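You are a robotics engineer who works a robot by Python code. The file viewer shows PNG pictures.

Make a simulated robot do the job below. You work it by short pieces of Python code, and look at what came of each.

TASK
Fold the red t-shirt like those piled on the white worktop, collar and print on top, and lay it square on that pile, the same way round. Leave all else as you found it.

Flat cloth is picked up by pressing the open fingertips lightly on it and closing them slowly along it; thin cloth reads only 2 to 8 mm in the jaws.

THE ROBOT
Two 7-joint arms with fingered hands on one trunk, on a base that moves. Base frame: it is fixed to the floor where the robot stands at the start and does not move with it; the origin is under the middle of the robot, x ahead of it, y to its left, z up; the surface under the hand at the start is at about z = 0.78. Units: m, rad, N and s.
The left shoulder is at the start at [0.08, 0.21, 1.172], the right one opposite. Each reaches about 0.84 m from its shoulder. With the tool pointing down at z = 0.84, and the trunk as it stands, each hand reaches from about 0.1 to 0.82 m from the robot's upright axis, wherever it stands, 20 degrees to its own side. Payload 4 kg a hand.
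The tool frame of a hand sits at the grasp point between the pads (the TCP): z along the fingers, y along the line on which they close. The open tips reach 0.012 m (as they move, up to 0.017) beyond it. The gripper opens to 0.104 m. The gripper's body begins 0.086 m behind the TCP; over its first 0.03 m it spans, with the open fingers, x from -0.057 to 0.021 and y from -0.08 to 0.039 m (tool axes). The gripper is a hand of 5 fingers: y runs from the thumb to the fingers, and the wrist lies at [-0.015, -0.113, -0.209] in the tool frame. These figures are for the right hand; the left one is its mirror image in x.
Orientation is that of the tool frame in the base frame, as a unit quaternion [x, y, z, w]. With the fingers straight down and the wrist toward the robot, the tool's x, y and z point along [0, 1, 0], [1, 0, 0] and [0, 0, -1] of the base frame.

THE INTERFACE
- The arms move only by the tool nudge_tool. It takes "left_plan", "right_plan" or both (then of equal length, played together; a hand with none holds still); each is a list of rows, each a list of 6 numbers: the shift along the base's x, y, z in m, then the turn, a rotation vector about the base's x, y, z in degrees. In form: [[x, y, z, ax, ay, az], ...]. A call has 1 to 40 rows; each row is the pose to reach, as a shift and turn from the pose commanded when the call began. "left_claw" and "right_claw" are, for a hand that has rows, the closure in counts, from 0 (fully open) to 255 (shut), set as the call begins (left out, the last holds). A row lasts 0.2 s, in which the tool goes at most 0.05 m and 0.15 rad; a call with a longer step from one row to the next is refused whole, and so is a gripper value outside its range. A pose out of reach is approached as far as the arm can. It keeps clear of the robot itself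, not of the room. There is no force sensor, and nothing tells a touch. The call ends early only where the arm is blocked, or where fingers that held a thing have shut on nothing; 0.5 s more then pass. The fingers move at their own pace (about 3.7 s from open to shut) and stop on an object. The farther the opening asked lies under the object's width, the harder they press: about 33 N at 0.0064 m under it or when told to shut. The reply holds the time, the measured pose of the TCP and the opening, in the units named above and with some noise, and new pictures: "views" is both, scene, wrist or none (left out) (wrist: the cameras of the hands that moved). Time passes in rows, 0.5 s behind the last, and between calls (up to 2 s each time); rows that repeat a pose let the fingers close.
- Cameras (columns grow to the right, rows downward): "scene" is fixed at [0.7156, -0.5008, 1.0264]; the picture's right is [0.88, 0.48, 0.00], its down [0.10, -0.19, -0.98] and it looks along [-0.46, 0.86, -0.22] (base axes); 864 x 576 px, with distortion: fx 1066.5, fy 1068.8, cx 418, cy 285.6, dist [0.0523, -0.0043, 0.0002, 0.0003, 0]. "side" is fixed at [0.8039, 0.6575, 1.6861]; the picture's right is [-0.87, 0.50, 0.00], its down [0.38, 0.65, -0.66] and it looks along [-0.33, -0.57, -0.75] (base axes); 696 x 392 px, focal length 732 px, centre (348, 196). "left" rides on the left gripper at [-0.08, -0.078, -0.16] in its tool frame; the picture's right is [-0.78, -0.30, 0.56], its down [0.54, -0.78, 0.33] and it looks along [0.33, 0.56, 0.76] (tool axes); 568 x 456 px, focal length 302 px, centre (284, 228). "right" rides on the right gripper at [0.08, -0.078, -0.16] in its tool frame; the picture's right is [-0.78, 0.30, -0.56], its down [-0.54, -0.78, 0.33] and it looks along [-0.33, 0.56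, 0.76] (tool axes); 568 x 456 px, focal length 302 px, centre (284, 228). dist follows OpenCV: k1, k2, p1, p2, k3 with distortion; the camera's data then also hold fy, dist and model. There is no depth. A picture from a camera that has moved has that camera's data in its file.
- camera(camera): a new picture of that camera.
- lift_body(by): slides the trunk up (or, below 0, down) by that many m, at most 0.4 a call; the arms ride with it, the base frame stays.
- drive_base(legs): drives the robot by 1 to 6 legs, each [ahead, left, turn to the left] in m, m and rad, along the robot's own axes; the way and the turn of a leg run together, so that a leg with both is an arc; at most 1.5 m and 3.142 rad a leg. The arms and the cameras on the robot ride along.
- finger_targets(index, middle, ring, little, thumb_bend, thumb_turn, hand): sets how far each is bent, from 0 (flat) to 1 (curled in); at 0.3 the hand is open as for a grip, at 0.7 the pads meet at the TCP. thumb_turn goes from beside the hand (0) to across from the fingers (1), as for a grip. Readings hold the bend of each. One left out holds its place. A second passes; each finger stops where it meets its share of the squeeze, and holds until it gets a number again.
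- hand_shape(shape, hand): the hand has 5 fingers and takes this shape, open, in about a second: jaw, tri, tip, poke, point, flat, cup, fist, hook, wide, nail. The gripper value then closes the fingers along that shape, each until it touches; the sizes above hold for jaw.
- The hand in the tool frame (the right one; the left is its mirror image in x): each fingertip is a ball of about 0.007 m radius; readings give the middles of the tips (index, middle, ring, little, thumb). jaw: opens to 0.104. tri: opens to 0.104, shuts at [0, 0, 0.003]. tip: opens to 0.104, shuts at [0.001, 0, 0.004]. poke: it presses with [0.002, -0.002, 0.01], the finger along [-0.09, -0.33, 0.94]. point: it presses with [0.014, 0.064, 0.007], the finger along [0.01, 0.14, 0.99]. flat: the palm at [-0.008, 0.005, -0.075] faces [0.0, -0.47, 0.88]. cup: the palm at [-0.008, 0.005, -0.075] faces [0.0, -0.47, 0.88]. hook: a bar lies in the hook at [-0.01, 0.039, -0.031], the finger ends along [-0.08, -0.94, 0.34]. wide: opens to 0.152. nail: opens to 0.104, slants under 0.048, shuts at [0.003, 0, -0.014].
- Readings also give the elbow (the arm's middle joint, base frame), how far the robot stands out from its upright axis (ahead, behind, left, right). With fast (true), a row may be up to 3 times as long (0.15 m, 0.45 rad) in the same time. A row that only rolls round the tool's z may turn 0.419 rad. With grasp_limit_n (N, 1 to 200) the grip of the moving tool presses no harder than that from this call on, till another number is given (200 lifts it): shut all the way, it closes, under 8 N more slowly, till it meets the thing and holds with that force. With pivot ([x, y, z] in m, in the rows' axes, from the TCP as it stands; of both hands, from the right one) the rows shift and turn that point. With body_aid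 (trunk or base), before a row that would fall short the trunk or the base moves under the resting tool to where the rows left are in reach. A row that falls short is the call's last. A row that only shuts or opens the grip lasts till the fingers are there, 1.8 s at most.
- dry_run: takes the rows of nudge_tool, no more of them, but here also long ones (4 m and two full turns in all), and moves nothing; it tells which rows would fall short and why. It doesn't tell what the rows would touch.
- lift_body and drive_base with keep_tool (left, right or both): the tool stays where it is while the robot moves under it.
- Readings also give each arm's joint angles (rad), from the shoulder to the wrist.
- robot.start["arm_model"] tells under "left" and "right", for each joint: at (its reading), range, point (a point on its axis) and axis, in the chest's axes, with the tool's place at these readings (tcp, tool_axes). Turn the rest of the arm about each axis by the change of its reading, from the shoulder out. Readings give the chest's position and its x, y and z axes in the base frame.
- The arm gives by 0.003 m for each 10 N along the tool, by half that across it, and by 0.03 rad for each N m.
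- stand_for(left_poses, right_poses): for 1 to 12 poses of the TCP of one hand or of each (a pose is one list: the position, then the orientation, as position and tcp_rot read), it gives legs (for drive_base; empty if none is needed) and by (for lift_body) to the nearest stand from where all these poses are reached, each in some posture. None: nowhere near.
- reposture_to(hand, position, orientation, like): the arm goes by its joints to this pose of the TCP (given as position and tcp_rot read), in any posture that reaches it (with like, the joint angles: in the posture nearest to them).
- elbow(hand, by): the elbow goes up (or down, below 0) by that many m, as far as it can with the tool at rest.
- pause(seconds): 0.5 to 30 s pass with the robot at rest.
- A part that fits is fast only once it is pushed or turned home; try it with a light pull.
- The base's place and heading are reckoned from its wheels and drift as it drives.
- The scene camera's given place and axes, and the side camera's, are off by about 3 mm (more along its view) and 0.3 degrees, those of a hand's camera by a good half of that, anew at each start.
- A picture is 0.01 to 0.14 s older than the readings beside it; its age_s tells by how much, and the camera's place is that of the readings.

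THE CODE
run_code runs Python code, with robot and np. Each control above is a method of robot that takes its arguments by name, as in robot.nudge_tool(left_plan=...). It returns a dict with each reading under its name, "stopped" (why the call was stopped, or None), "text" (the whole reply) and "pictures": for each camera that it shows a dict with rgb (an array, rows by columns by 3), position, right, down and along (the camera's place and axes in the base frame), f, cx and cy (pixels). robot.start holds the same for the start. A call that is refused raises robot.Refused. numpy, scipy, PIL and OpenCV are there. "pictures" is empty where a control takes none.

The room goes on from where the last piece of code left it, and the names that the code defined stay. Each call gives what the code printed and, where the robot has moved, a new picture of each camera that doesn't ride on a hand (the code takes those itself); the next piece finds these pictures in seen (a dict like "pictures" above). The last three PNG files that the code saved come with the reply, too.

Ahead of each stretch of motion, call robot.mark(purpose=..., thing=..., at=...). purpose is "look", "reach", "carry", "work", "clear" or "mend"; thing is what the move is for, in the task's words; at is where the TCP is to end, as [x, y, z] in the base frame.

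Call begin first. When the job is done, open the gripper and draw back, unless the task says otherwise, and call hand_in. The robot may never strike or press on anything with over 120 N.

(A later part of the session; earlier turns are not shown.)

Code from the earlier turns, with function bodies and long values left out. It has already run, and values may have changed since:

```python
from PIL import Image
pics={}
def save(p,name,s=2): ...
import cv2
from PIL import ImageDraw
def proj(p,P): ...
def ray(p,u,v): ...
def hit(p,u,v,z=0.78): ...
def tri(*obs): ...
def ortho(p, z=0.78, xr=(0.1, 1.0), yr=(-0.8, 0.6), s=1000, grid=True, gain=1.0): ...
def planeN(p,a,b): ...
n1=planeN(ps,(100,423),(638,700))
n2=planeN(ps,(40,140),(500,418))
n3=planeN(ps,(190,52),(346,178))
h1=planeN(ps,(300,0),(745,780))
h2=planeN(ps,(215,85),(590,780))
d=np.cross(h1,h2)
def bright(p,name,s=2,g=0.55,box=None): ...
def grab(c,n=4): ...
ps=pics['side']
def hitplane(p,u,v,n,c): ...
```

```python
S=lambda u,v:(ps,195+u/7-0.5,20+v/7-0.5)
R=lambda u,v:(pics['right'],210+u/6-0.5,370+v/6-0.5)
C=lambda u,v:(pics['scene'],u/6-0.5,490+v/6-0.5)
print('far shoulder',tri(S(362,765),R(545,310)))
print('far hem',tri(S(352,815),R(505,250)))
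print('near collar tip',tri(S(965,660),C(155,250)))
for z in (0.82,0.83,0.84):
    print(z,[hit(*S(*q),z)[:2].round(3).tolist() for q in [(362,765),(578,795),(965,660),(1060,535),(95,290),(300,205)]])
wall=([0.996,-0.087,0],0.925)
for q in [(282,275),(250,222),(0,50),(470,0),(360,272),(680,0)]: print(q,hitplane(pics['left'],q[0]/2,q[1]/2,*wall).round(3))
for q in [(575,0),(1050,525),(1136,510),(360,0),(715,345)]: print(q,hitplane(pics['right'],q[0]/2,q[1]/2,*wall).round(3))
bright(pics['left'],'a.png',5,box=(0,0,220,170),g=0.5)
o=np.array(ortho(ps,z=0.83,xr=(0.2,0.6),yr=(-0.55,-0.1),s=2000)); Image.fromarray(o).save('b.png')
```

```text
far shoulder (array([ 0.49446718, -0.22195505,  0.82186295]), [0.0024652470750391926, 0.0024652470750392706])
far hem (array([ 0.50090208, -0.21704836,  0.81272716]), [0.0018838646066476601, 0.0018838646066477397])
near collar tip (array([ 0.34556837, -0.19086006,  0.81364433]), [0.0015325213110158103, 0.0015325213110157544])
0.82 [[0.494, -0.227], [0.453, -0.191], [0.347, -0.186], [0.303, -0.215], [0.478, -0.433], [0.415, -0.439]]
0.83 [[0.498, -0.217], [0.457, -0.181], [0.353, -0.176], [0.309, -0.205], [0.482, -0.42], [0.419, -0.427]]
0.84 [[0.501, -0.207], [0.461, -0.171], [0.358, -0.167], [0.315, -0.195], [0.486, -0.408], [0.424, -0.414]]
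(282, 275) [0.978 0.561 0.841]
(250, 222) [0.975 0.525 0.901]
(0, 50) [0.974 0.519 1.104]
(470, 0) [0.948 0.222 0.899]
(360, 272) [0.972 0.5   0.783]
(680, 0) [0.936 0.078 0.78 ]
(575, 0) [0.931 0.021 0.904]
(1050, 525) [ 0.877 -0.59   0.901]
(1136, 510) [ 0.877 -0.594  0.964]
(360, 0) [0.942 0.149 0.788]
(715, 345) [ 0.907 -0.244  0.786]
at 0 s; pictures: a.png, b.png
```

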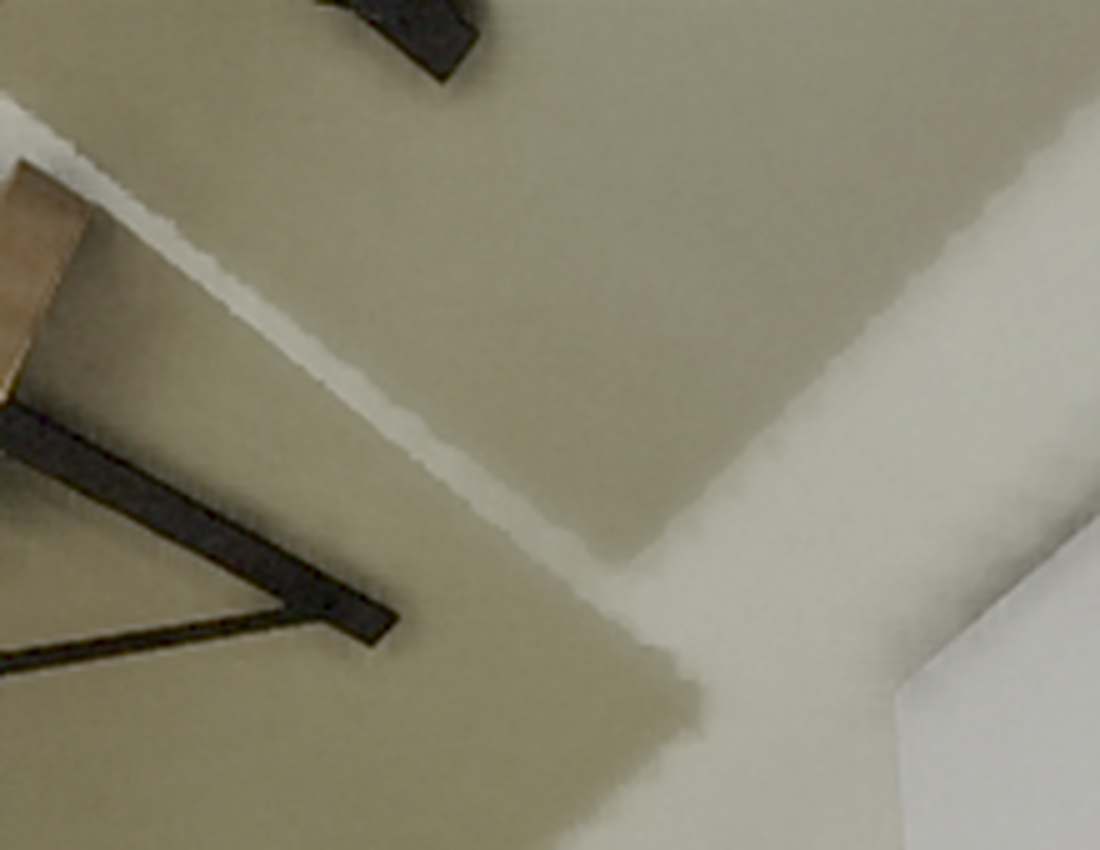

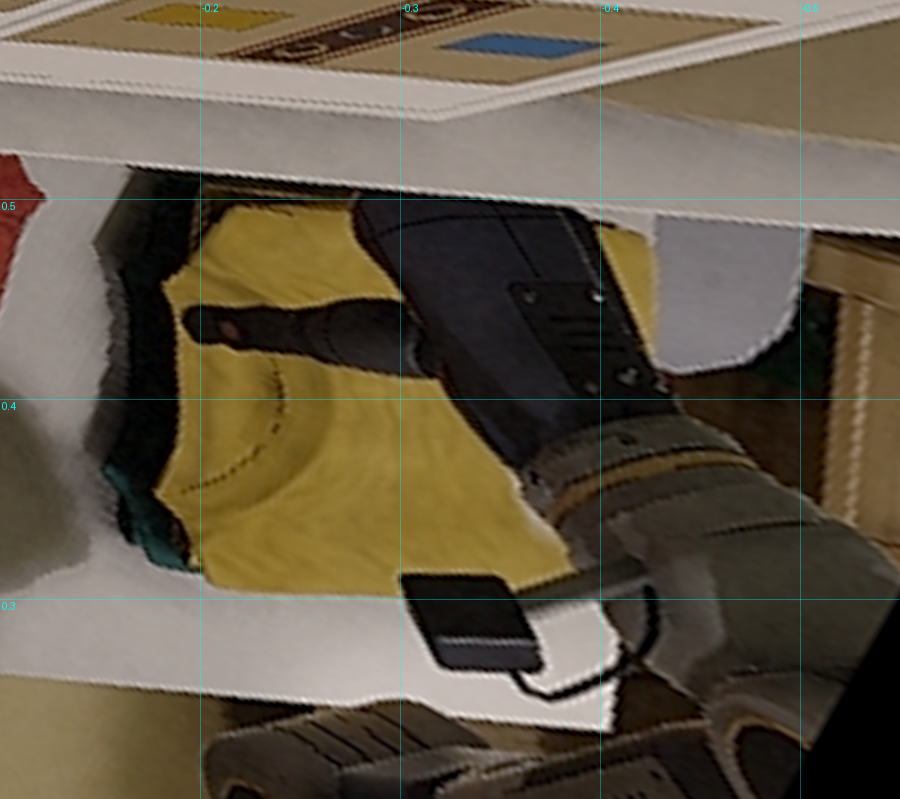

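```python
from scipy.spatial.transform import Rotation as Rot
from scipy.optimize import least_squares
AM=robot.start['arm_model']
def fk(h,q):
    m=AM[h]; Rm=np.eye(3); t=np.zeros(3); pts=[]
    for i in range(7):
        a=np.array(m['axis'][i]);a=a/np.linalg.norm(a); p=np.array(m['point'][i])
        pts.append(Rm@p+t)
        Ri=Rot.from_rotvec(a*(q[i]-m['at'][i])).as_matrix()
        t=Rm@(p-Ri@p)+t; Rm=Rm@Ri
    return Rm@np.array(m['tcp'])+t, Rm@np.array(m['tool_axes']).T, np.array(pts)
R0=np.array([[0,1,0],[1,0,0],[0,0,-1.]]).T
def Ry(yaw,pitch=0,roll=0):
    # yaw about base z; pitch about tool x; roll about tool y (deg)
    return Rot.from_euler('z',yaw,degrees=True).as_matrix()@R0@Rot.from_euler('xy',[pitch,roll],degrees=True).as_matrix()
def ik(h,P,Rt,base=(0,0,0),zc=1.1717,q0=None,w=0.003):
    Rb=Rot.from_euler('z',base[2],degrees=True).as_matrix()
    Pl=Rb.T@(np.array(P)-[base[0],base[1],zc]); Rl=Rb.T@Rt
    rg=np.array(AM[h]['range']); q0=np.array(AM[h]['at']) if q0 is None else q0
    mid=rg.mean(1);half=(rg[:,1]-rg[:,0])/2
    def f(q):
        p,Rm,_=fk(h,q)
        return np.r_[(p-Pl)*3,Rot.from_matrix(Rm@Rl.T).as_rotvec(),w*((q-mid)/half)**3*3,w*(q-q0)]
    s=least_squares(f,np.clip(q0,rg[:,0]+0.04,rg[:,1]-0.04),bounds=(rg[:,0]+0.03,rg[:,1]-0.03))
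    p,Rm,pts=fk(h,s.x)
    return s.x,np.linalg.norm(s.fun[:6]),(Rb@pts.T).T+[base[0],base[1],zc],np.min(np.minimum(s.x-rg[:,0],rg[:,1]-s.x))
r=robot.camera(camera='side'); print(r.keys())
print('wood shelf leg',hit(ps,445,78,0.0),hit(ps,197,40,0.3),'base corners',hit(ps,610,275,0.25),hit(ps,608,365,0.25),hit(ps,598,262,0.25))
def seq(zc,base0,base1,dl=20):
    out=[]
    ql=qr=None
    for s in np.linspace(0,1,7):
        th=94.7-s*187
        c=np.array([0.42,0.09,0.79])*(1-s)+np.array([0.39,-0.44,0.83])*s
        if 0<s<1: c[2]=1.08
        b=np.array(base0)*(1-s)+np.array(base1)*s
        l=np.array([-np.sin(np.radians(th)),np.cos(np.radians(th)),0])*0.08
        ql,el,pl,ml=ik('left',c+l,Ry(th-dl),b,zc,ql); qr,er,pr,mr=ik('right',c-l,Ry(th+dl),b,zc,qr)
        print('  %.2f L e%.3f m%.2f'%(s,el,ml),ql.round(1),pl[3].round(2),' R e%.3f m%.2f'%(er,mr),qr.round(1),pr[3].round(2))
for zc in (1.3,1.45):
    for b0,b1 in [((0,-0.17,0),(0,-0.17,0)),((0,-0.17,30),(0,-0.17,-30))]:
        print(zc,b0,b1);seq(zc,b0,b1)
```

```text
dict_keys(['stopped', 'text', 'taken', 'pictures'])
wood shelf leg [-0.52791675 -0.94858175  0.        ] [ 0.27186573 -1.20175413  0.3       ] base corners [-0.24859367  0.09029485  0.25      ] [-0.07622029  0.26633667  0.25      ] [-0.25054652  0.04699151  0.25      ]
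1.3 (0, -0.17, 0) (0, -0.17, 0)
  0.00 L e0.000 m0.71 [ 0.8 -0.3 -0.8  1.7 -0.9 -1.3  1.4] [-0.   -0.03  1.02]  R e0.221 m0.03 [-0.7  1.1  0.3  0.1  0.4 -1.  -1.7] [ 0.27 -0.22  1.14]
  0.17 L e0.000 m0.19 [-1.4  0.6  1.1  2.4 -1.1 -1.8  0.2] [ 0.09 -0.13  1.05]  R e0.000 m0.44 [-0.2  1.  -0.5  1.2  0.9 -1.6 -0.6] [ 0.32 -0.33  1.12]
  0.33 L e0.000 m0.20 [-1.5  1.   1.4  2.4 -1.  -1.5 -0.4] [ 0.07 -0.22  1.14]  R e0.000 m0.58 [ 0.4  1.  -1.1  1.8  0.9 -1.4  0.2] [ 0.3  -0.5   1.14]
  0.50 L e0.000 m0.37 [-1.4  1.3  1.5  2.2 -0.9 -1.4 -1. ] [ 0.09 -0.25  1.23]  R e0.000 m0.38 [ 0.8  1.3 -1.5  2.2  0.9 -1.4  1. ] [ 0.27 -0.6   1.22]
  0.67 L e0.000 m0.51 [-1.3  1.5  1.5  1.8 -0.9 -1.5 -1.4] [ 0.12 -0.26  1.27]  R e0.000 m0.15 [ 0.9  1.6 -1.6  2.4  0.9 -1.6  1.7] [ 0.25 -0.63  1.31]
  0.83 L e0.000 m0.46 [-1.2  1.5  1.5  1.3 -0.9 -1.5 -1.5] [ 0.17 -0.25  1.28]  R e0.000 m0.10 [ 0.9  1.8 -1.7  2.5  1.1 -1.8  2.3] [ 0.25 -0.62  1.36]
  1.00 L e0.120 m0.03 [-0.7  1.1  1.4  0.1 -0.6 -1.  -1.6] [ 0.26 -0.16  1.17]  R e0.000 m0.23 [ 1.2  0.9 -2.3  1.9  0.2 -1.8  2.5] [ 0.16 -0.6   1.12]
1.3 (0, -0.17, 30) (0, -0.17, -30)
  0.00 L e0.000 m0.42 [ 0.   0.3 -1.1  1.3 -0.3 -1.6  1.8] [0.03 0.11 1.01]  R e0.000 m0.33 [-0.2  0.8  0.1  0.4  0.6 -1.1 -1.6] [ 0.33 -0.18  1.09]
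  0.17 L e0.000 m0.08 [-1.2  0.6  0.6  2.1 -0.9 -1.9  0.4] [ 0.09 -0.06  1.04]  R e0.000 m0.50 [ 0.4  1.  -0.9  1.6  1.1 -1.5 -0.3] [ 0.38 -0.38  1.12]
  0.33 L e0.000 m0.31 [-1.5  0.8  1.1  2.2 -0.8 -1.7 -0.2] [ 0.08 -0.15  1.08]  R e0.000 m0.62 [ 0.7  1.1 -1.3  1.9  1.  -1.3  0.3] [ 0.33 -0.52  1.17]
  0.50 L e0.000 m0.37 [-1.4  1.2  1.4  2.2 -0.8 -1.5 -1. ] [ 0.1  -0.24  1.19]  R e0.000 m0.38 [ 0.8  1.4 -1.5  2.2  0.9 -1.4  1. ] [ 0.27 -0.6   1.23]
  0.67 L e0.000 m0.48 [-1.2  1.5  1.6  2.  -0.9 -1.5 -1.4] [ 0.14 -0.28  1.27]  R e0.000 m0.29 [ 0.7  1.6 -1.6  2.3  0.9 -1.6  1.6] [ 0.23 -0.63  1.3 ]
  0.83 L e0.000 m0.41 [-1.   1.6  1.6  1.7 -0.9 -1.6 -1.7] [ 0.18 -0.3   1.31]  R e0.000 m0.29 [ 0.4  1.7 -1.7  2.2  1.1 -1.7  2.1] [ 0.19 -0.62  1.35]
  1.00 L e0.000 m0.69 [-0.6  1.   1.5  0.8 -0.4 -1.3 -1.8] [ 0.25 -0.27  1.14]  R e0.000 m0.28 [ 0.4  0.7 -1.8  1.5  0.2 -1.7  2.1] [ 0.07 -0.56  1.08]
1.45 (0, -0.17, 0) (0, -0.17, 0)
  0.00 L e0.000 m0.59 [ 1.2  0.2 -2.   1.  -0.4 -1.2  2.2] [0.09 0.12 1.16]  R e0.434 m0.03 [-0.7  0.9  0.4  0.1  0.5 -0.7 -1.9] [ 0.24 -0.23  1.24]
  0.17 L e0.000 m0.15 [ 1.2  0.8 -2.1  2.2  0.  -1.9  1.8] [0.15 0.25 1.25]  R e0.000 m0.60 [-0.6  0.7  0.2  1.   0.4 -1.4 -1. ] [ 0.23 -0.27  1.21]
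  0.33 L e0.000 m0.41 [ 1.1  0.9 -2.1  2.2  0.1 -1.5  1.5] [0.19 0.26 1.28]  R e0.000 m0.61 [-0.5  0.3  0.2  1.6  0.3 -1.4 -0.5] [ 0.14 -0.34  1.16]
  0.50 L e0.000 m0.56 [ 0.9  0.9 -1.9  2.   0.3 -1.2  1. ] [0.21 0.24 1.27]  R e0.000 m0.56 [-0.5 -0.   0.2  2.   0.  -1.3 -0.1] [ 0.05 -0.39  1.15]
  0.67 L e0.000 m0.87 [ 0.6  0.9 -1.6  1.7  0.7 -1.   0.3] [0.26 0.18 1.26]  R e0.000 m0.37 [-0.4 -0.3  0.   2.2 -0.3 -1.4  0.5] [-0.01 -0.41  1.17]
  0.83 L e0.000 m1.03 [ 0.   1.  -1.3  1.2  1.2 -1.  -0.5] [0.32 0.07 1.28]  R e0.000 m0.34 [ 0.  -0.3 -0.3  2.2 -0.6 -1.5  0.9] [-0.04 -0.38  1.17]
  1.00 L e0.319 m0.03 [-0.7  0.9 -0.8  0.1  1.6 -0.7 -1.7] [ 0.26 -0.1   1.26]  R e0.000 m0.91 [ 0.2 -0.2 -0.3  1.3 -0.8 -1.1  1.7] [-0.01 -0.37  1.16]
1.45 (0, -0.17, 30) (0, -0.17, -30)
  0.00 L e0.000 m0.53 [-0.3  0.5 -1.1  0.6 -0.2 -1.1  2.2] [0.08 0.09 1.18]  R e0.197 m0.03 [-0.2  0.8  0.4  0.1  0.5 -0.8 -1.9] [ 0.32 -0.18  1.23]
  0.17 L e0.000 m0.35 [-0.   0.1 -0.7  1.9 -0.5 -1.7  1. ] [0.   0.07 1.15]  R e0.000 m0.50 [-0.2  0.5  0.1  1.4  0.5 -1.5 -0.9] [ 0.24 -0.28  1.17]
  0.33 L e0.000 m0.52 [ 0.1 -0.1 -0.6  2.  -0.4 -1.4  0.5] [-0.    0.05  1.15]  R e0.000 m0.59 [-0.2  0.2 -0.   1.8  0.3 -1.4 -0.5] [ 0.15 -0.35  1.15]
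  0.50 L e0.000 m0.56 [ 0.2 -0.  -0.5  2.  -0.  -1.3  0. ] [0.05 0.04 1.15]  R e0.000 m0.56 [-0.2 -0.  -0.1  2.   0.  -1.3 -0.1] [ 0.05 -0.39  1.15]
  0.67 L e0.000 m0.64 [ 0.2  0.2 -0.5  1.8  0.3 -1.4 -0.3] [0.15 0.03 1.15]  R e0.000 m0.49 [-0.3 -0.1 -0.2  2.1 -0.3 -1.4  0.4] [-0.01 -0.4   1.15]
  0.83 L e0.000 m0.67 [ 0.3  0.5 -0.8  1.5  0.7 -1.3 -0.6] [0.28 0.01 1.18]  R e0.000 m0.42 [-0.3 -0.  -0.3  2.  -0.5 -1.6  0.9] [-0.03 -0.4   1.15]
  1.00 L e0.081 m0.03 [-0.2  0.8 -0.3  0.1  1.2 -0.8 -1.8] [ 0.33 -0.16  1.23]  R e0.000 m0.83 [-0.5  0.2 -0.3  1.  -0.7 -1.2  1.8] [-0.01 -0.4   1.15]
at 0 s; pictures: none, as the robot has not moved
```

```python
O=np.array([0.501,0.343]); ang=4.7
eu=np.array([np.cos(np.radians(ang)),np.sin(np.radians(ang))]); ev=np.array([eu[1],-eu[0]])
def W(u,v,z): return np.r_[O+u*eu+v*ev,z]
for zc in (1.17,1.25,1.32,1.38):
    print(zc); ql=qr=None
    for u,z in [(-0.1,0.79),(-0.02,1.02),(-0.21,0.8),(0,0.79),(-0.19,1.0)]:
        ql,el,pl,ml=ik('left',W(u,0.025,z),Ry(ang),(0,0,0),zc,ql); qr,er,pr,mr=ik('right',W(u,0.448,z),Ry(ang),(0,0,0),zc,qr)
        print('  L e%.3f m%.2f'%(el,ml),ql.round(1),pl[3].round(2),' R e%.3f m%.2f'%(er,mr),qr.round(1),pr[3].round(2))
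def orthoS(p,z=0.782,ur=(-0.33,0.33),vr=(-0.06,0.58),s=1500):
    H=int((ur[1]-ur[0])*s);Wd=int((vr[1]-vr[0])*s)
    V,U=np.meshgrid(vr[0]+np.arange(Wd)/s,ur[1]-np.arange(H)/s)
    P=np.stack([O[0]+U*eu[0]+V*ev[0],O[1]+U*eu[1]+V*ev[1],np.full_like(U,z)],-1)
    u,v=proj(p,P)
    return cv2.remap(p['rgb'],u.astype('f4'),v.astype('f4'),cv2.INTER_CUBIC)
def contours(pl,name,z=0.782,ur=(-0.33,0.33),vr=(-0.06,0.58),s=1500):
    ims=[orthoS(p,z,ur,vr,s) for p in pl]
    out=np.zeros_like(ims[0])
    for im in ims[::-1]:
        m=im.sum(-1)>0; out[m]=(255*(im[m]/255.)**0.7*0.8).astype('u1')
    cols=[(0,255,0),(0,128,255),(255,255,0),(255,0,255)]
    for im,c in zip(ims,cols):
        f=cv2.GaussianBlur(im,(0,0),1).astype(float); m=((f[...,0]>1.5*f[...,1]+3)&(f[...,0]>25)).astype('u1')
        cs,_=cv2.findContours(m,cv2.RETR_LIST,cv2.CHAIN_APPROX_NONE)
        cv2.drawContours(out,[k for k in cs if len(k)>100],-1,c,1)
    im=Image.fromarray(out);d=ImageDraw.Draw(im,'RGBA')
    for u in np.arange(np.ceil(ur[0]*20)/20,ur[1],0.05): d.line([(0,(ur[1]-u)*s),(im.width,(ur[1]-u)*s)],fill=(0,255,255,60));d.text((2,(ur[1]-u)*s),'%.2f'%u)
    for v in np.arange(np.ceil(vr[0]*20)/20,vr[1],0.05): d.line([((v-vr[0])*s,0),((v-vr[0])*s,im.height)],fill=(0,255,255,60));d.text(((v-vr[0])*s,2),'%.2f'%v)
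    im.save(name)
contours([pics['side'],pics['left'],pics['right'],pics['scene']],'a.png',0.782)
contours([pics['side'],pics['left'],pics['right'],pics['scene']],'b.png',0.788)
```

```text
1.17
  L e0.000 m0.57 [ 1.  -0.1 -0.5  2.   0.2 -1.3 -0.4] [0.05 0.18 0.87]  R e0.000 m0.64 [-0.2  0.  -0.1  1.9 -0.1 -1.3  0.2] [ 0.07 -0.22  0.87]
  L e0.000 m0.40 [ 1.2  1.2 -1.1  1.9  1.  -1.6  0.5] [0.17 0.47 1.06]  R e0.000 m0.34 [-1.   1.2  1.   1.8 -0.9 -1.7 -0.5] [0.22 0.02 1.05]
  L e0.000 m0.06 [ 1.7  1.5 -2.5  2.3 -0.  -0.7  1.5] [0.02 0.5  1.17]  R e0.000 m0.19 [-1.6  1.4  2.4  2.2 -0.1 -0.9 -1.4] [0.06 0.09 1.12]
  L e0.000 m0.60 [ 1.3  1.2 -1.9  1.7  0.7 -0.8  0.9] [0.14 0.48 1.07]  R e0.000 m0.75 [-1.1  1.1  1.8  1.6 -0.6 -0.9 -0.8] [0.18 0.04 1.04]
  L e0.000 m0.10 [ 1.8  1.2 -1.1  2.5  1.2 -1.6  0.6] [0.01 0.48 1.05]  R e0.000 m0.16 [-1.6  1.4  1.3  2.4 -1.2 -1.5 -0.9] [0.06 0.09 1.12]
1.25
  L e0.000 m0.78 [ 1.  -0.2 -0.4  1.8  0.2 -1.1 -0.5] [0.03 0.16 0.96]  R e0.000 m0.85 [-0.2 -0.1 -0.1  1.7 -0.1 -1.   0.2] [ 0.04 -0.22  0.95]
  L e0.000 m0.35 [ 1.1  0.7 -0.9  1.9  0.6 -1.7  0.2] [0.16 0.39 1.02]  R e0.000 m0.24 [-0.4  0.6  0.2  1.8 -0.2 -1.8  0. ] [ 0.22 -0.15  0.99]
  L e0.000 m0.52 [ 0.8 -0.5 -0.   2.   0.4 -1.1 -0.8] [-0.03  0.09  1.  ]  R e0.000 m0.55 [-0.4 -0.4 -0.   2.  -0.3 -1.   0.4] [-0.06 -0.27  0.99]
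  L e0.000 m0.97 [ 0.5  0.2 -0.2  1.5  0.2 -1.  -0.3] [0.11 0.23 0.95]  R e0.000 m1.00 [-0.3  0.3  0.   1.4 -0.1 -1.   0.2] [ 0.14 -0.2   0.96]
  L e0.000 m0.05 [ 0.8  0.1 -0.1  2.5  0.4 -2.  -0.3] [0.08 0.21 0.95]  R e0.000 m0.10 [-0.5  0.1  0.1  2.4 -0.2 -1.9  0.2] [ 0.09 -0.2   0.95]
1.32
  L e0.000 m0.90 [ 1.  -0.2 -0.4  1.6  0.3 -0.9 -0.6] [0.03 0.16 1.03]  R e0.000 m1.07 [-0.2 -0.1 -0.1  1.5 -0.2 -0.8  0.3] [ 0.04 -0.22  1.02]
  L e0.000 m0.45 [ 0.8  0.4 -0.5  1.9  0.3 -1.6 -0.1] [0.14 0.29 1.04]  R e0.000 m0.46 [-0.2  0.4 -0.   1.8 -0.1 -1.6  0.1] [ 0.18 -0.19  1.04]
  L e0.000 m0.68 [ 0.7 -0.5  0.   1.8  0.5 -0.9 -0.9] [-0.04  0.11  1.06]  R e0.000 m0.72 [-0.2 -0.4 -0.1  1.8 -0.3 -0.7  0.4] [-0.06 -0.25  1.06]
  L e0.000 m1.20 [ 0.4  0.2 -0.1  1.3  0.2 -0.8 -0.4] [0.11 0.22 1.02]  R e0.000 m1.12 [-0.2  0.3 -0.1  1.2 -0.1 -0.8  0.2] [ 0.14 -0.2   1.03]
  L e0.000 m0.21 [ 0.4 -0.2  0.3  2.4  0.4 -1.6 -0.4] [-0.    0.17  1.03]  R e0.000 m0.26 [-0.2 -0.2 -0.2  2.3 -0.2 -1.5  0.2] [ 0.01 -0.23  1.03]
1.38
  L e0.000 m0.89 [ 1.  -0.1 -0.4  1.3  0.4 -0.7 -0.7] [0.04 0.17 1.08]  R e0.000 m1.12 [-0.2 -0.  -0.1  1.3 -0.2 -0.6  0.3] [ 0.05 -0.22  1.08]
  L e0.000 m0.64 [ 0.8  0.3 -0.5  1.8  0.2 -1.4 -0.2] [0.11 0.26 1.09]  R e0.000 m0.65 [-0.2  0.3 -0.1  1.7 -0.1 -1.4  0.2] [ 0.15 -0.2   1.09]
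  L e0.000 m0.73 [ 0.7 -0.4  0.1  1.6  0.6 -0.7 -1. ] [-0.03  0.12  1.11]  R e0.000 m0.76 [-0.2 -0.4 -0.2  1.5 -0.3 -0.5  0.4] [-0.05 -0.23  1.11]
  L e0.000 m0.98 [ 0.4  0.2 -0.   1.   0.3 -0.6 -0.4] [0.12 0.23 1.08]  R e0.000 m0.86 [-0.1  0.3 -0.1  0.9 -0.2 -0.6  0.3] [ 0.15 -0.2   1.09]
  L e0.000 m0.35 [ 0.4 -0.4  0.2  2.2  0.4 -1.3 -0.5] [-0.04  0.16  1.11]  R e0.000 m0.39 [-0.2 -0.3 -0.2  2.2 -0.2 -1.2  0.2] [-0.03 -0.23  1.1 ]
at 0 s; pictures: a.png, b.png
```

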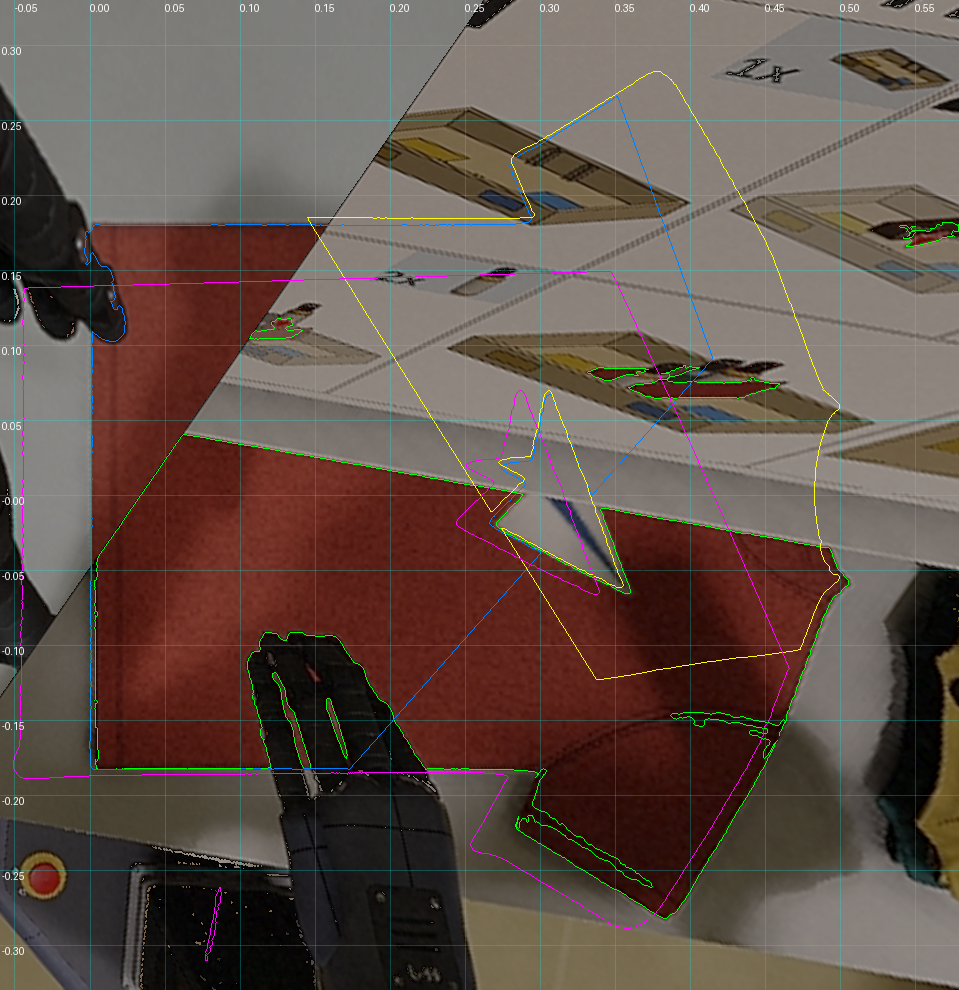

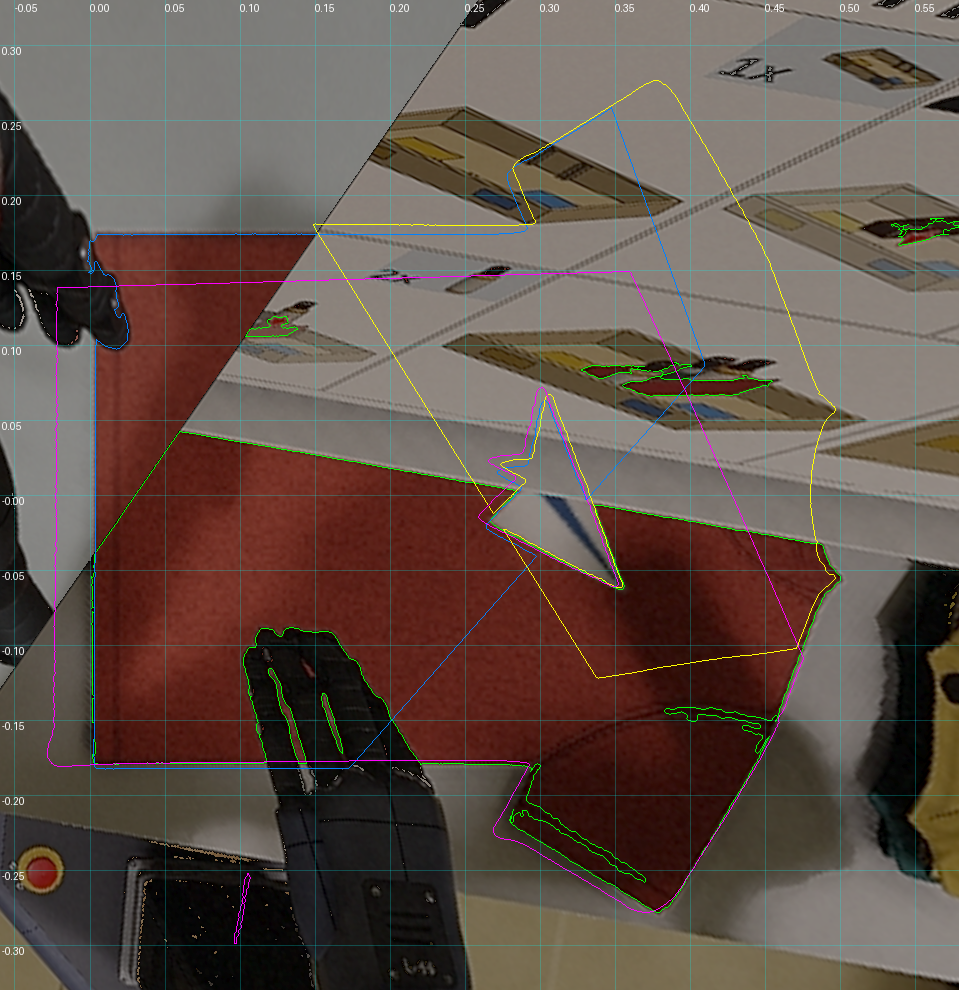

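```python
H=['left','right']
cmd={h:[np.array(robot.start[h+'_position'],float),Rot.from_quat(robot.start[h+'_tcp_rot']).as_matrix()] for h in H}
last={}
def show(r,tips=False):
    last['r']=r
    print('t',r.get('clock'),'stopped',r['stopped'])
    for h in H:
        Rm=Rot.from_quat(r[h+'_tcp_rot']).as_matrix()
        print(' ',h,np.round(r[h+'_position'],4),'err mm',((np.array(r[h+'_position'])-cmd[h][0])*1000).round(1),'rot',np.degrees(Rot.from_matrix(Rm@cmd[h][1].T).as_rotvec()).round(1),'w',r[h+'_grip_width'],'q',np.round(r[h+'_joint angles'],2),'bend',r[h+'_bend'])
        if tips: print('     tips',np.round(r[h+'_fingertips'],4).tolist())
def sync(r,hs=H):
    for h in hs: cmd[h]=[np.array(r[h+'_position'],float),Rot.from_quat(r[h+'_tcp_rot']).as_matrix()]
def rows_of(h,poses):
    return [np.r_[P-cmd[h][0],np.degrees(Rot.from_matrix(Rm@cmd[h][1].T).as_rotvec())].tolist() for P,Rm in poses]
def play(poses,claw=None,views=None,dry=False,tips=False,**kw):
    a={h+'_plan':rows_of(h,poses[h]) for h in poses}
    if dry:
        r=robot.dry_run(**a); print(r['text']); return r
    if claw is not None:
        for h in poses:
            c=claw[h] if isinstance(claw,dict) else claw
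            if c is not None: a[h+'_claw']=int(c)
    if views: a['views']=views
    r=robot.nudge_tool(**a,**kw)
    for h in poses: cmd[h]=[np.array(poses[h][-1][0],float),poses[h][-1][1]]
    show(r,tips)
    if r['stopped']: print(r['text'])
    return r
from scipy.interpolate import PchipInterpolator
def ease(n):
    t=np.arange(1,n+1)/n
    return 0.35*t+0.65*(3*t*t-2*t**3)
def path(h,wps,n,knots=None):
    # smooth path from the commanded pose through waypoints (P,R)
    Ps=np.array([cmd[h][0]]+[w[0] for w in wps]); 
    rv=np.array([np.zeros(3)]+[Rot.from_matrix(w[1]@cmd[h][1].T).as_rotvec() for w in wps])
    if knots is None:
        d=np.linalg.norm(np.diff(Ps,axis=0),axis=1)+0.2*np.linalg.norm(np.diff(rv,axis=0),axis=1)+1e-6; knots=np.r_[0,np.cumsum(d)]/d.sum()
    s=ease(n); fp=PchipInterpolator(knots,Ps); fr=PchipInterpolator(knots,rv)
    return [(fp(x),Rot.from_rotvec(fr(x)).as_matrix()@cmd[h][1]) for x in s]
VH={'left':0.025,'right':0.448}
robot.mark(purpose='reach',thing='red t-shirt, near fold line at hem and shoulder',at=W(-0.1,0.448,0.795).tolist())
r=robot.lift_body(by=0.15,keep_tool='both'); show(r)
print(r['text'])
```

```text
t 2.9 stopped None
  left [0.428  0.2741 0.9529] err mm [ 0.7 -0.4  0. ] rot [0. 0. 0.] w 0.1037 q [ 1.76  0.39 -1.69  2.    0.36 -1.28  0.08] bend [0.3, 0.3, 0.3, 0.3, 0.3, 0.97]
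  right [ 0.5493 -0.0832  0.9455] err mm [ 0.1 -0.4 -0.8] rot [-0.1  0.1  0. ] w 0.1037 q [-0.16  0.39 -0.19  1.53 -0.15 -1.31  0.35] bend [0.3, 0.3, 0.3, 0.3, 0.3, 0.97]
clock: 2.9
left_position: [0.428, 0.2741, 0.9529]
left_tcp_rot: [0.706, 0.708, -0.002, -0.001]
left_grip_width: 0.1037
left_shape: jaw
left_bend: [0.3, 0.3, 0.3, 0.3, 0.3, 0.97]
left_fingertips: [[-0.0062, 0.0584, 0.0033], [0.0106, 0.0587, 0.0032], [0.0281, 0.0598, -0.0004], [0.043, 0.057, -0.0188], [0.0, -0.0588, 0.0018]]
left_joint angles: [1.759, 0.387, -1.686, 1.995, 0.358, -1.278, 0.084]
left_elbow: [0.039, 0.319, 1.044]
right_position: [0.5493, -0.0832, 0.9455]
right_tcp_rot: [0.708, 0.707, -0.001, 0.0]
right_grip_width: 0.1037
right_shape: jaw
right_bend: [0.3, 0.3, 0.3, 0.3, 0.3, 0.97]
right_fingertips: [[0.0061, 0.0583, 0.0034], [-0.0113, 0.0588, 0.0047], [-0.028, 0.0593, -0.0001], [-0.0429, 0.0567, -0.0194], [0.0004, -0.0585, 0.0021]]
right_joint angles: [-0.164, 0.394, -0.187, 1.527, -0.148, -1.306, 0.354]
right_elbow: [0.176, -0.198, 1.036]
trunk travel left (down, up): [-0.697, 0.143]
robot x, y, heading: [0.001, 0.0017, -0.001]
stands out: [0.62, 0.27, 0.38, 0.28]
chest position: [0.0027, 0.0009, 1.3206]
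chest axes: [[1.0, 0.0, -0.0021], [0.0, 1.0, -0.0007], [0.0021, 0.0007, 1.0]]
at 3 s; pictures: scene, side
```

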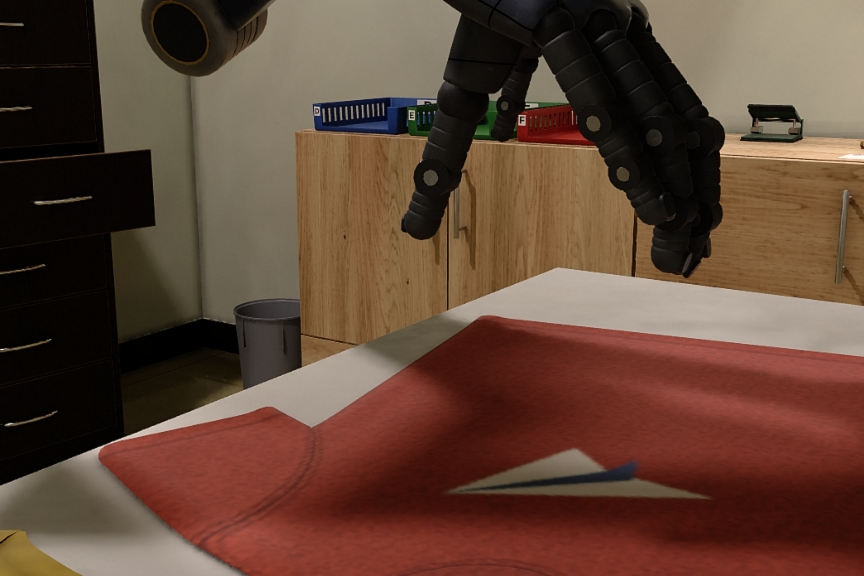

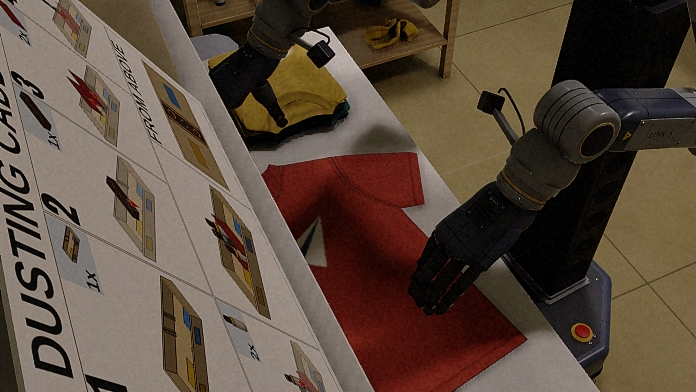

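```python
poses={h:path(h,[(W(-0.1,VH[h],0.825),Ry(ang))],10) for h in H}
r=play(poses,claw=118,tips=True)
p2={c:grab(c,4) for c in ['left','right','side','scene']}
bright(p2['left'],'a.png',2);bright(p2['right'],'b.png',2)
ortho(p2['side'],z=0.817,xr=(0.2,0.6),yr=(-0.55,-0.1),s=2000).save('c.png')
```

```text
t 6.0 stopped None
  left [0.4021 0.3094 0.8255] err mm [-1.3 -0.5  0.5] rot [-0.   0.  -0.2] w 0.0547 q [ 1.8   0.77 -2.19  1.69  0.26 -0.68  0.63] bend [0.49, 0.48, 0.48, 0.48, 0.5, 1.0]
     tips [[-0.0057, 0.034, 0.004], [0.011, 0.0356, 0.0034], [0.0268, 0.0358, 0.0004], [0.0428, 0.0381, -0.0114], [0.0005, -0.0358, 0.0034]]
  right [ 0.4369 -0.1121  0.8258] err mm [-1.1 -0.4  0.8] rot [-0.1 -0.2 -0.1] w 0.0547 q [-0.11 -0.09 -0.17  1.63 -0.17 -0.9   0.25] bend [0.49, 0.48, 0.48, 0.48, 0.5, 1.0]
     tips [[0.0061, 0.0354, 0.0037], [-0.0104, 0.0354, 0.0041], [-0.0265, 0.0361, 0.0004], [-0.0425, 0.038, -0.012], [0.0005, -0.0351, 0.0035]]
at 6 s; pictures: scene, side, a.png, b.png, c.png
```

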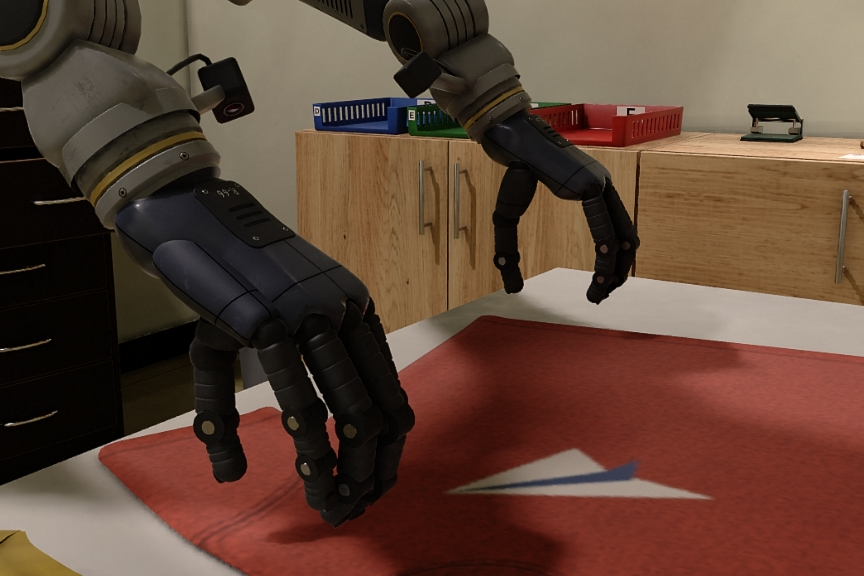

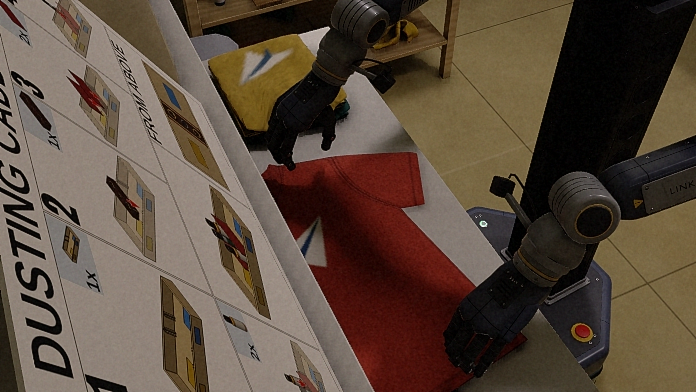

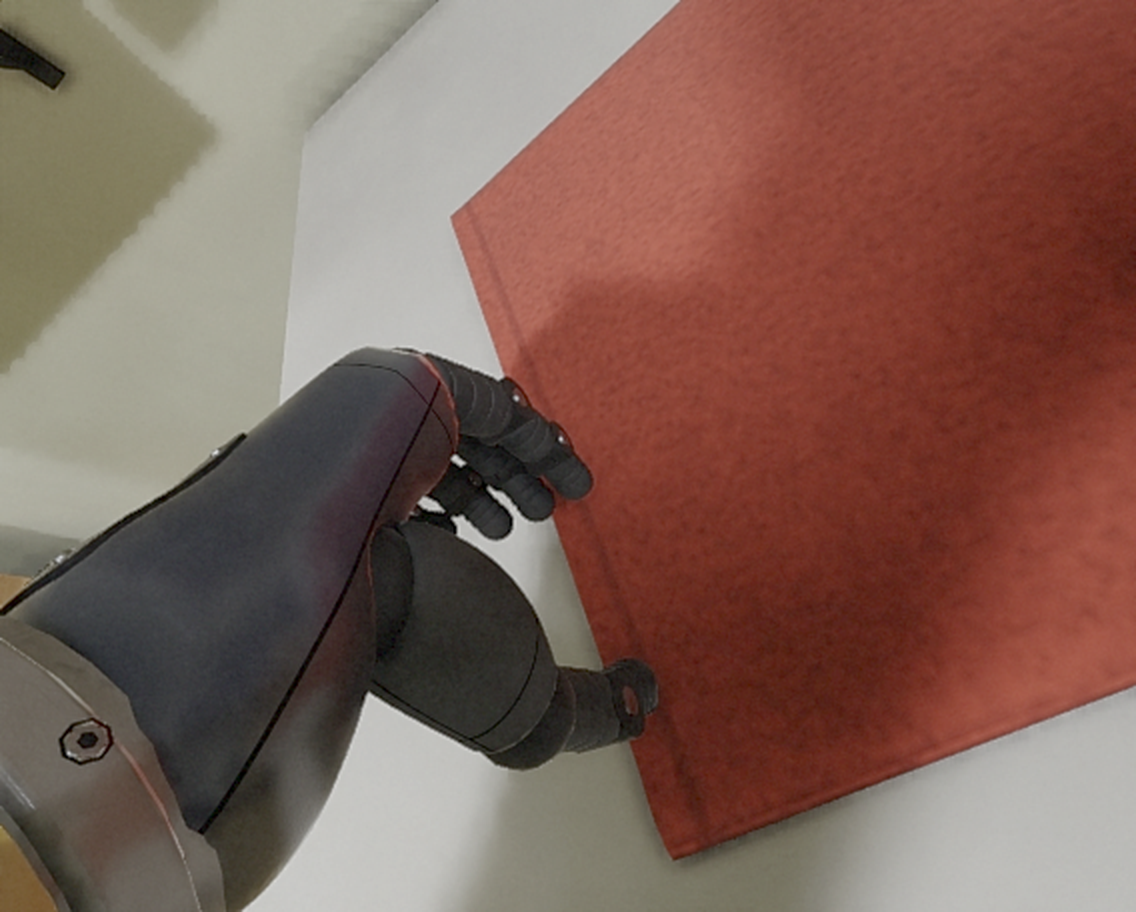

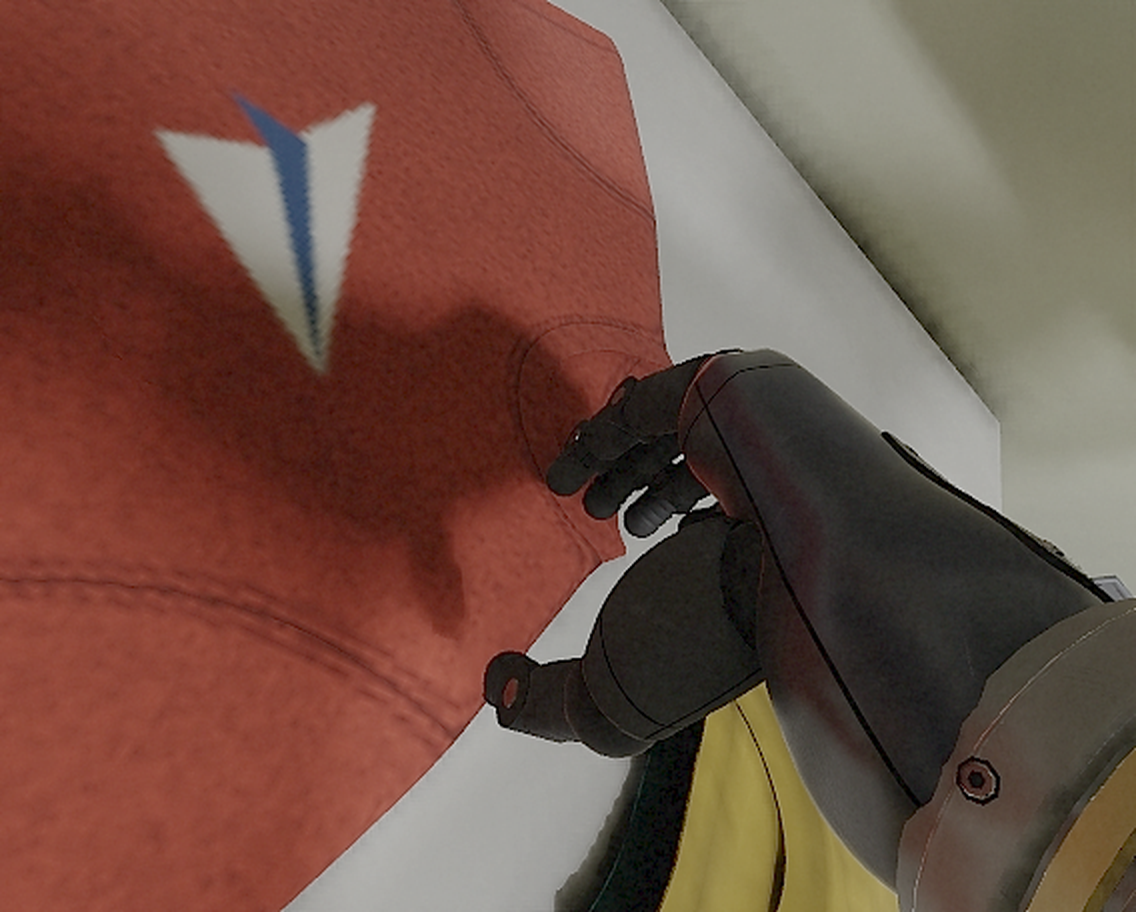

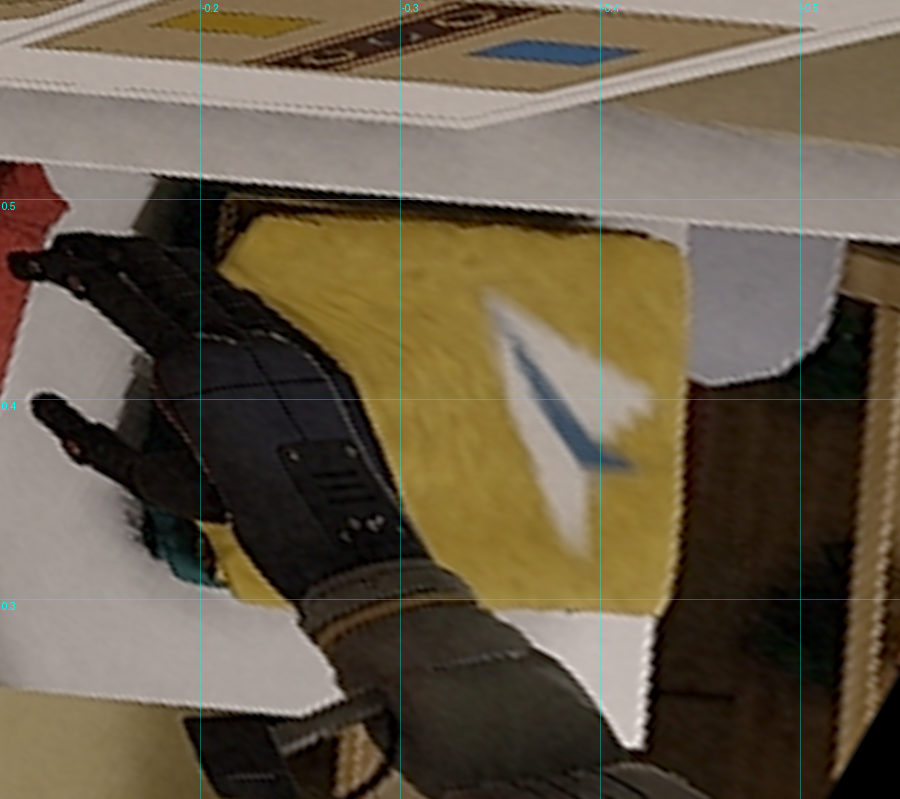

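```python
h2=lambda p,u,v:(p,u/2-0.25,v/2-0.25)
print(tri(h2(pics['left'],762,895),h2(p2['left'],674,860)))
print(tri(h2(pics['left'],518,381),h2(p2['left'],451,217)))
print(tri(h2(pics['right'],154,740),h2(p2['right'],322,376)))
print(tri(h2(pics['right'],208,427),h2(p2['right'],375,103)))
print(tri(h2(pics['right'],462,808),h2(p2['right'],626,553)))
print(tri(h2(pics['right'],98,521),h2(p2['right'],268,146)))
# photometric match
def gray(im): 
    g=im.astype(float); g=np.log(g[...,0]+5)-np.log(g[...,1]+5); return g
for h,ur,vr in [('right',(-0.08,0.09),(0.29,0.37)),('left',(-0.2,-0.14),(-0.02,0.06)),('left',(0.15,0.21),(0.01,0.1))]:
    res=[]
    for z in np.arange(0.774,0.794,0.001):
        a=gray(orthoS(pics[h],z,ur,vr,1000));b=gray(orthoS(p2[h],z,ur,vr,1000))
        res.append((np.corrcoef(a.ravel(),b.ravel())[0,1],z))
    print(h,max(res))
```

```text
(array([0.31988291, 0.32235035, 0.7902421 ]), [4.641166299703338e-05, 4.641166299706482e-05])
(array([0.67951658, 0.35584472, 0.78258924]), [2.9861490530683104e-05, 2.9861490530666055e-05])
(array([ 0.46827446, -0.01656309,  0.78102103]), [0.0009831727431605043, 0.0009831727431604907])
(array([0.5963833, 0.0434994, 0.7830866]), [0.0004621910237973747, 0.0004621910237973969])
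(array([ 0.4865546 , -0.16006725,  0.78156504]), [0.000569949113949728, 0.0005699491139498506])
(array([0.53495321, 0.05307037, 0.78314954]), [0.00045124786091619846, 0.00045124786091618697])
right (np.float64(0.9261494174694035), np.float64(0.782))
left (np.float64(0.9769080400352501), np.float64(0.779))
left (np.float64(0.9863998006189083), np.float64(0.782))
at 6 s; pictures: none, as the robot has not moved
```

```python
poses={h:[(W(-0.1,VH[h],z),Ry(ang)) for z in (0.812,0.802,0.796,0.7925,0.7905)] for h in H}
r=play(poses,views='wrist',tips=True)
bright(r['pictures']['left'],'a.png',2);bright(r['pictures']['right'],'b.png',2)
```

```text
t 7.4 stopped None
  left [0.4027 0.3092 0.7927] err mm [-0.7 -0.7  2.2] rot [ 0.1 -0.2 -0.2] w 0.0553 q [ 1.72  0.78 -2.24  1.58  0.16 -0.58  0.79] bend [0.49, 0.49, 0.48, 0.48, 0.5, 1.0]
     tips [[-0.0057, 0.034, 0.004], [0.011, 0.0356, 0.0034], [0.0268, 0.0358, 0.0004], [0.0428, 0.0381, -0.0114], [0.0005, -0.0358, 0.0034]]
  right [ 0.4375 -0.1123  0.793 ] err mm [-0.5 -0.6  2.5] rot [-0.2 -0.4 -0.1] w 0.0549 q [-0.1  -0.09 -0.17  1.52 -0.18 -0.79  0.28] bend [0.49, 0.48, 0.48, 0.48, 0.5, 1.0]
     tips [[0.0061, 0.0354, 0.0037], [-0.0104, 0.0354, 0.0041], [-0.0265, 0.0361, 0.0004], [-0.0425, 0.038, -0.012], [0.0003, -0.0359, 0.0028]]
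at 7 s; pictures: scene, side, a.png, b.png
```

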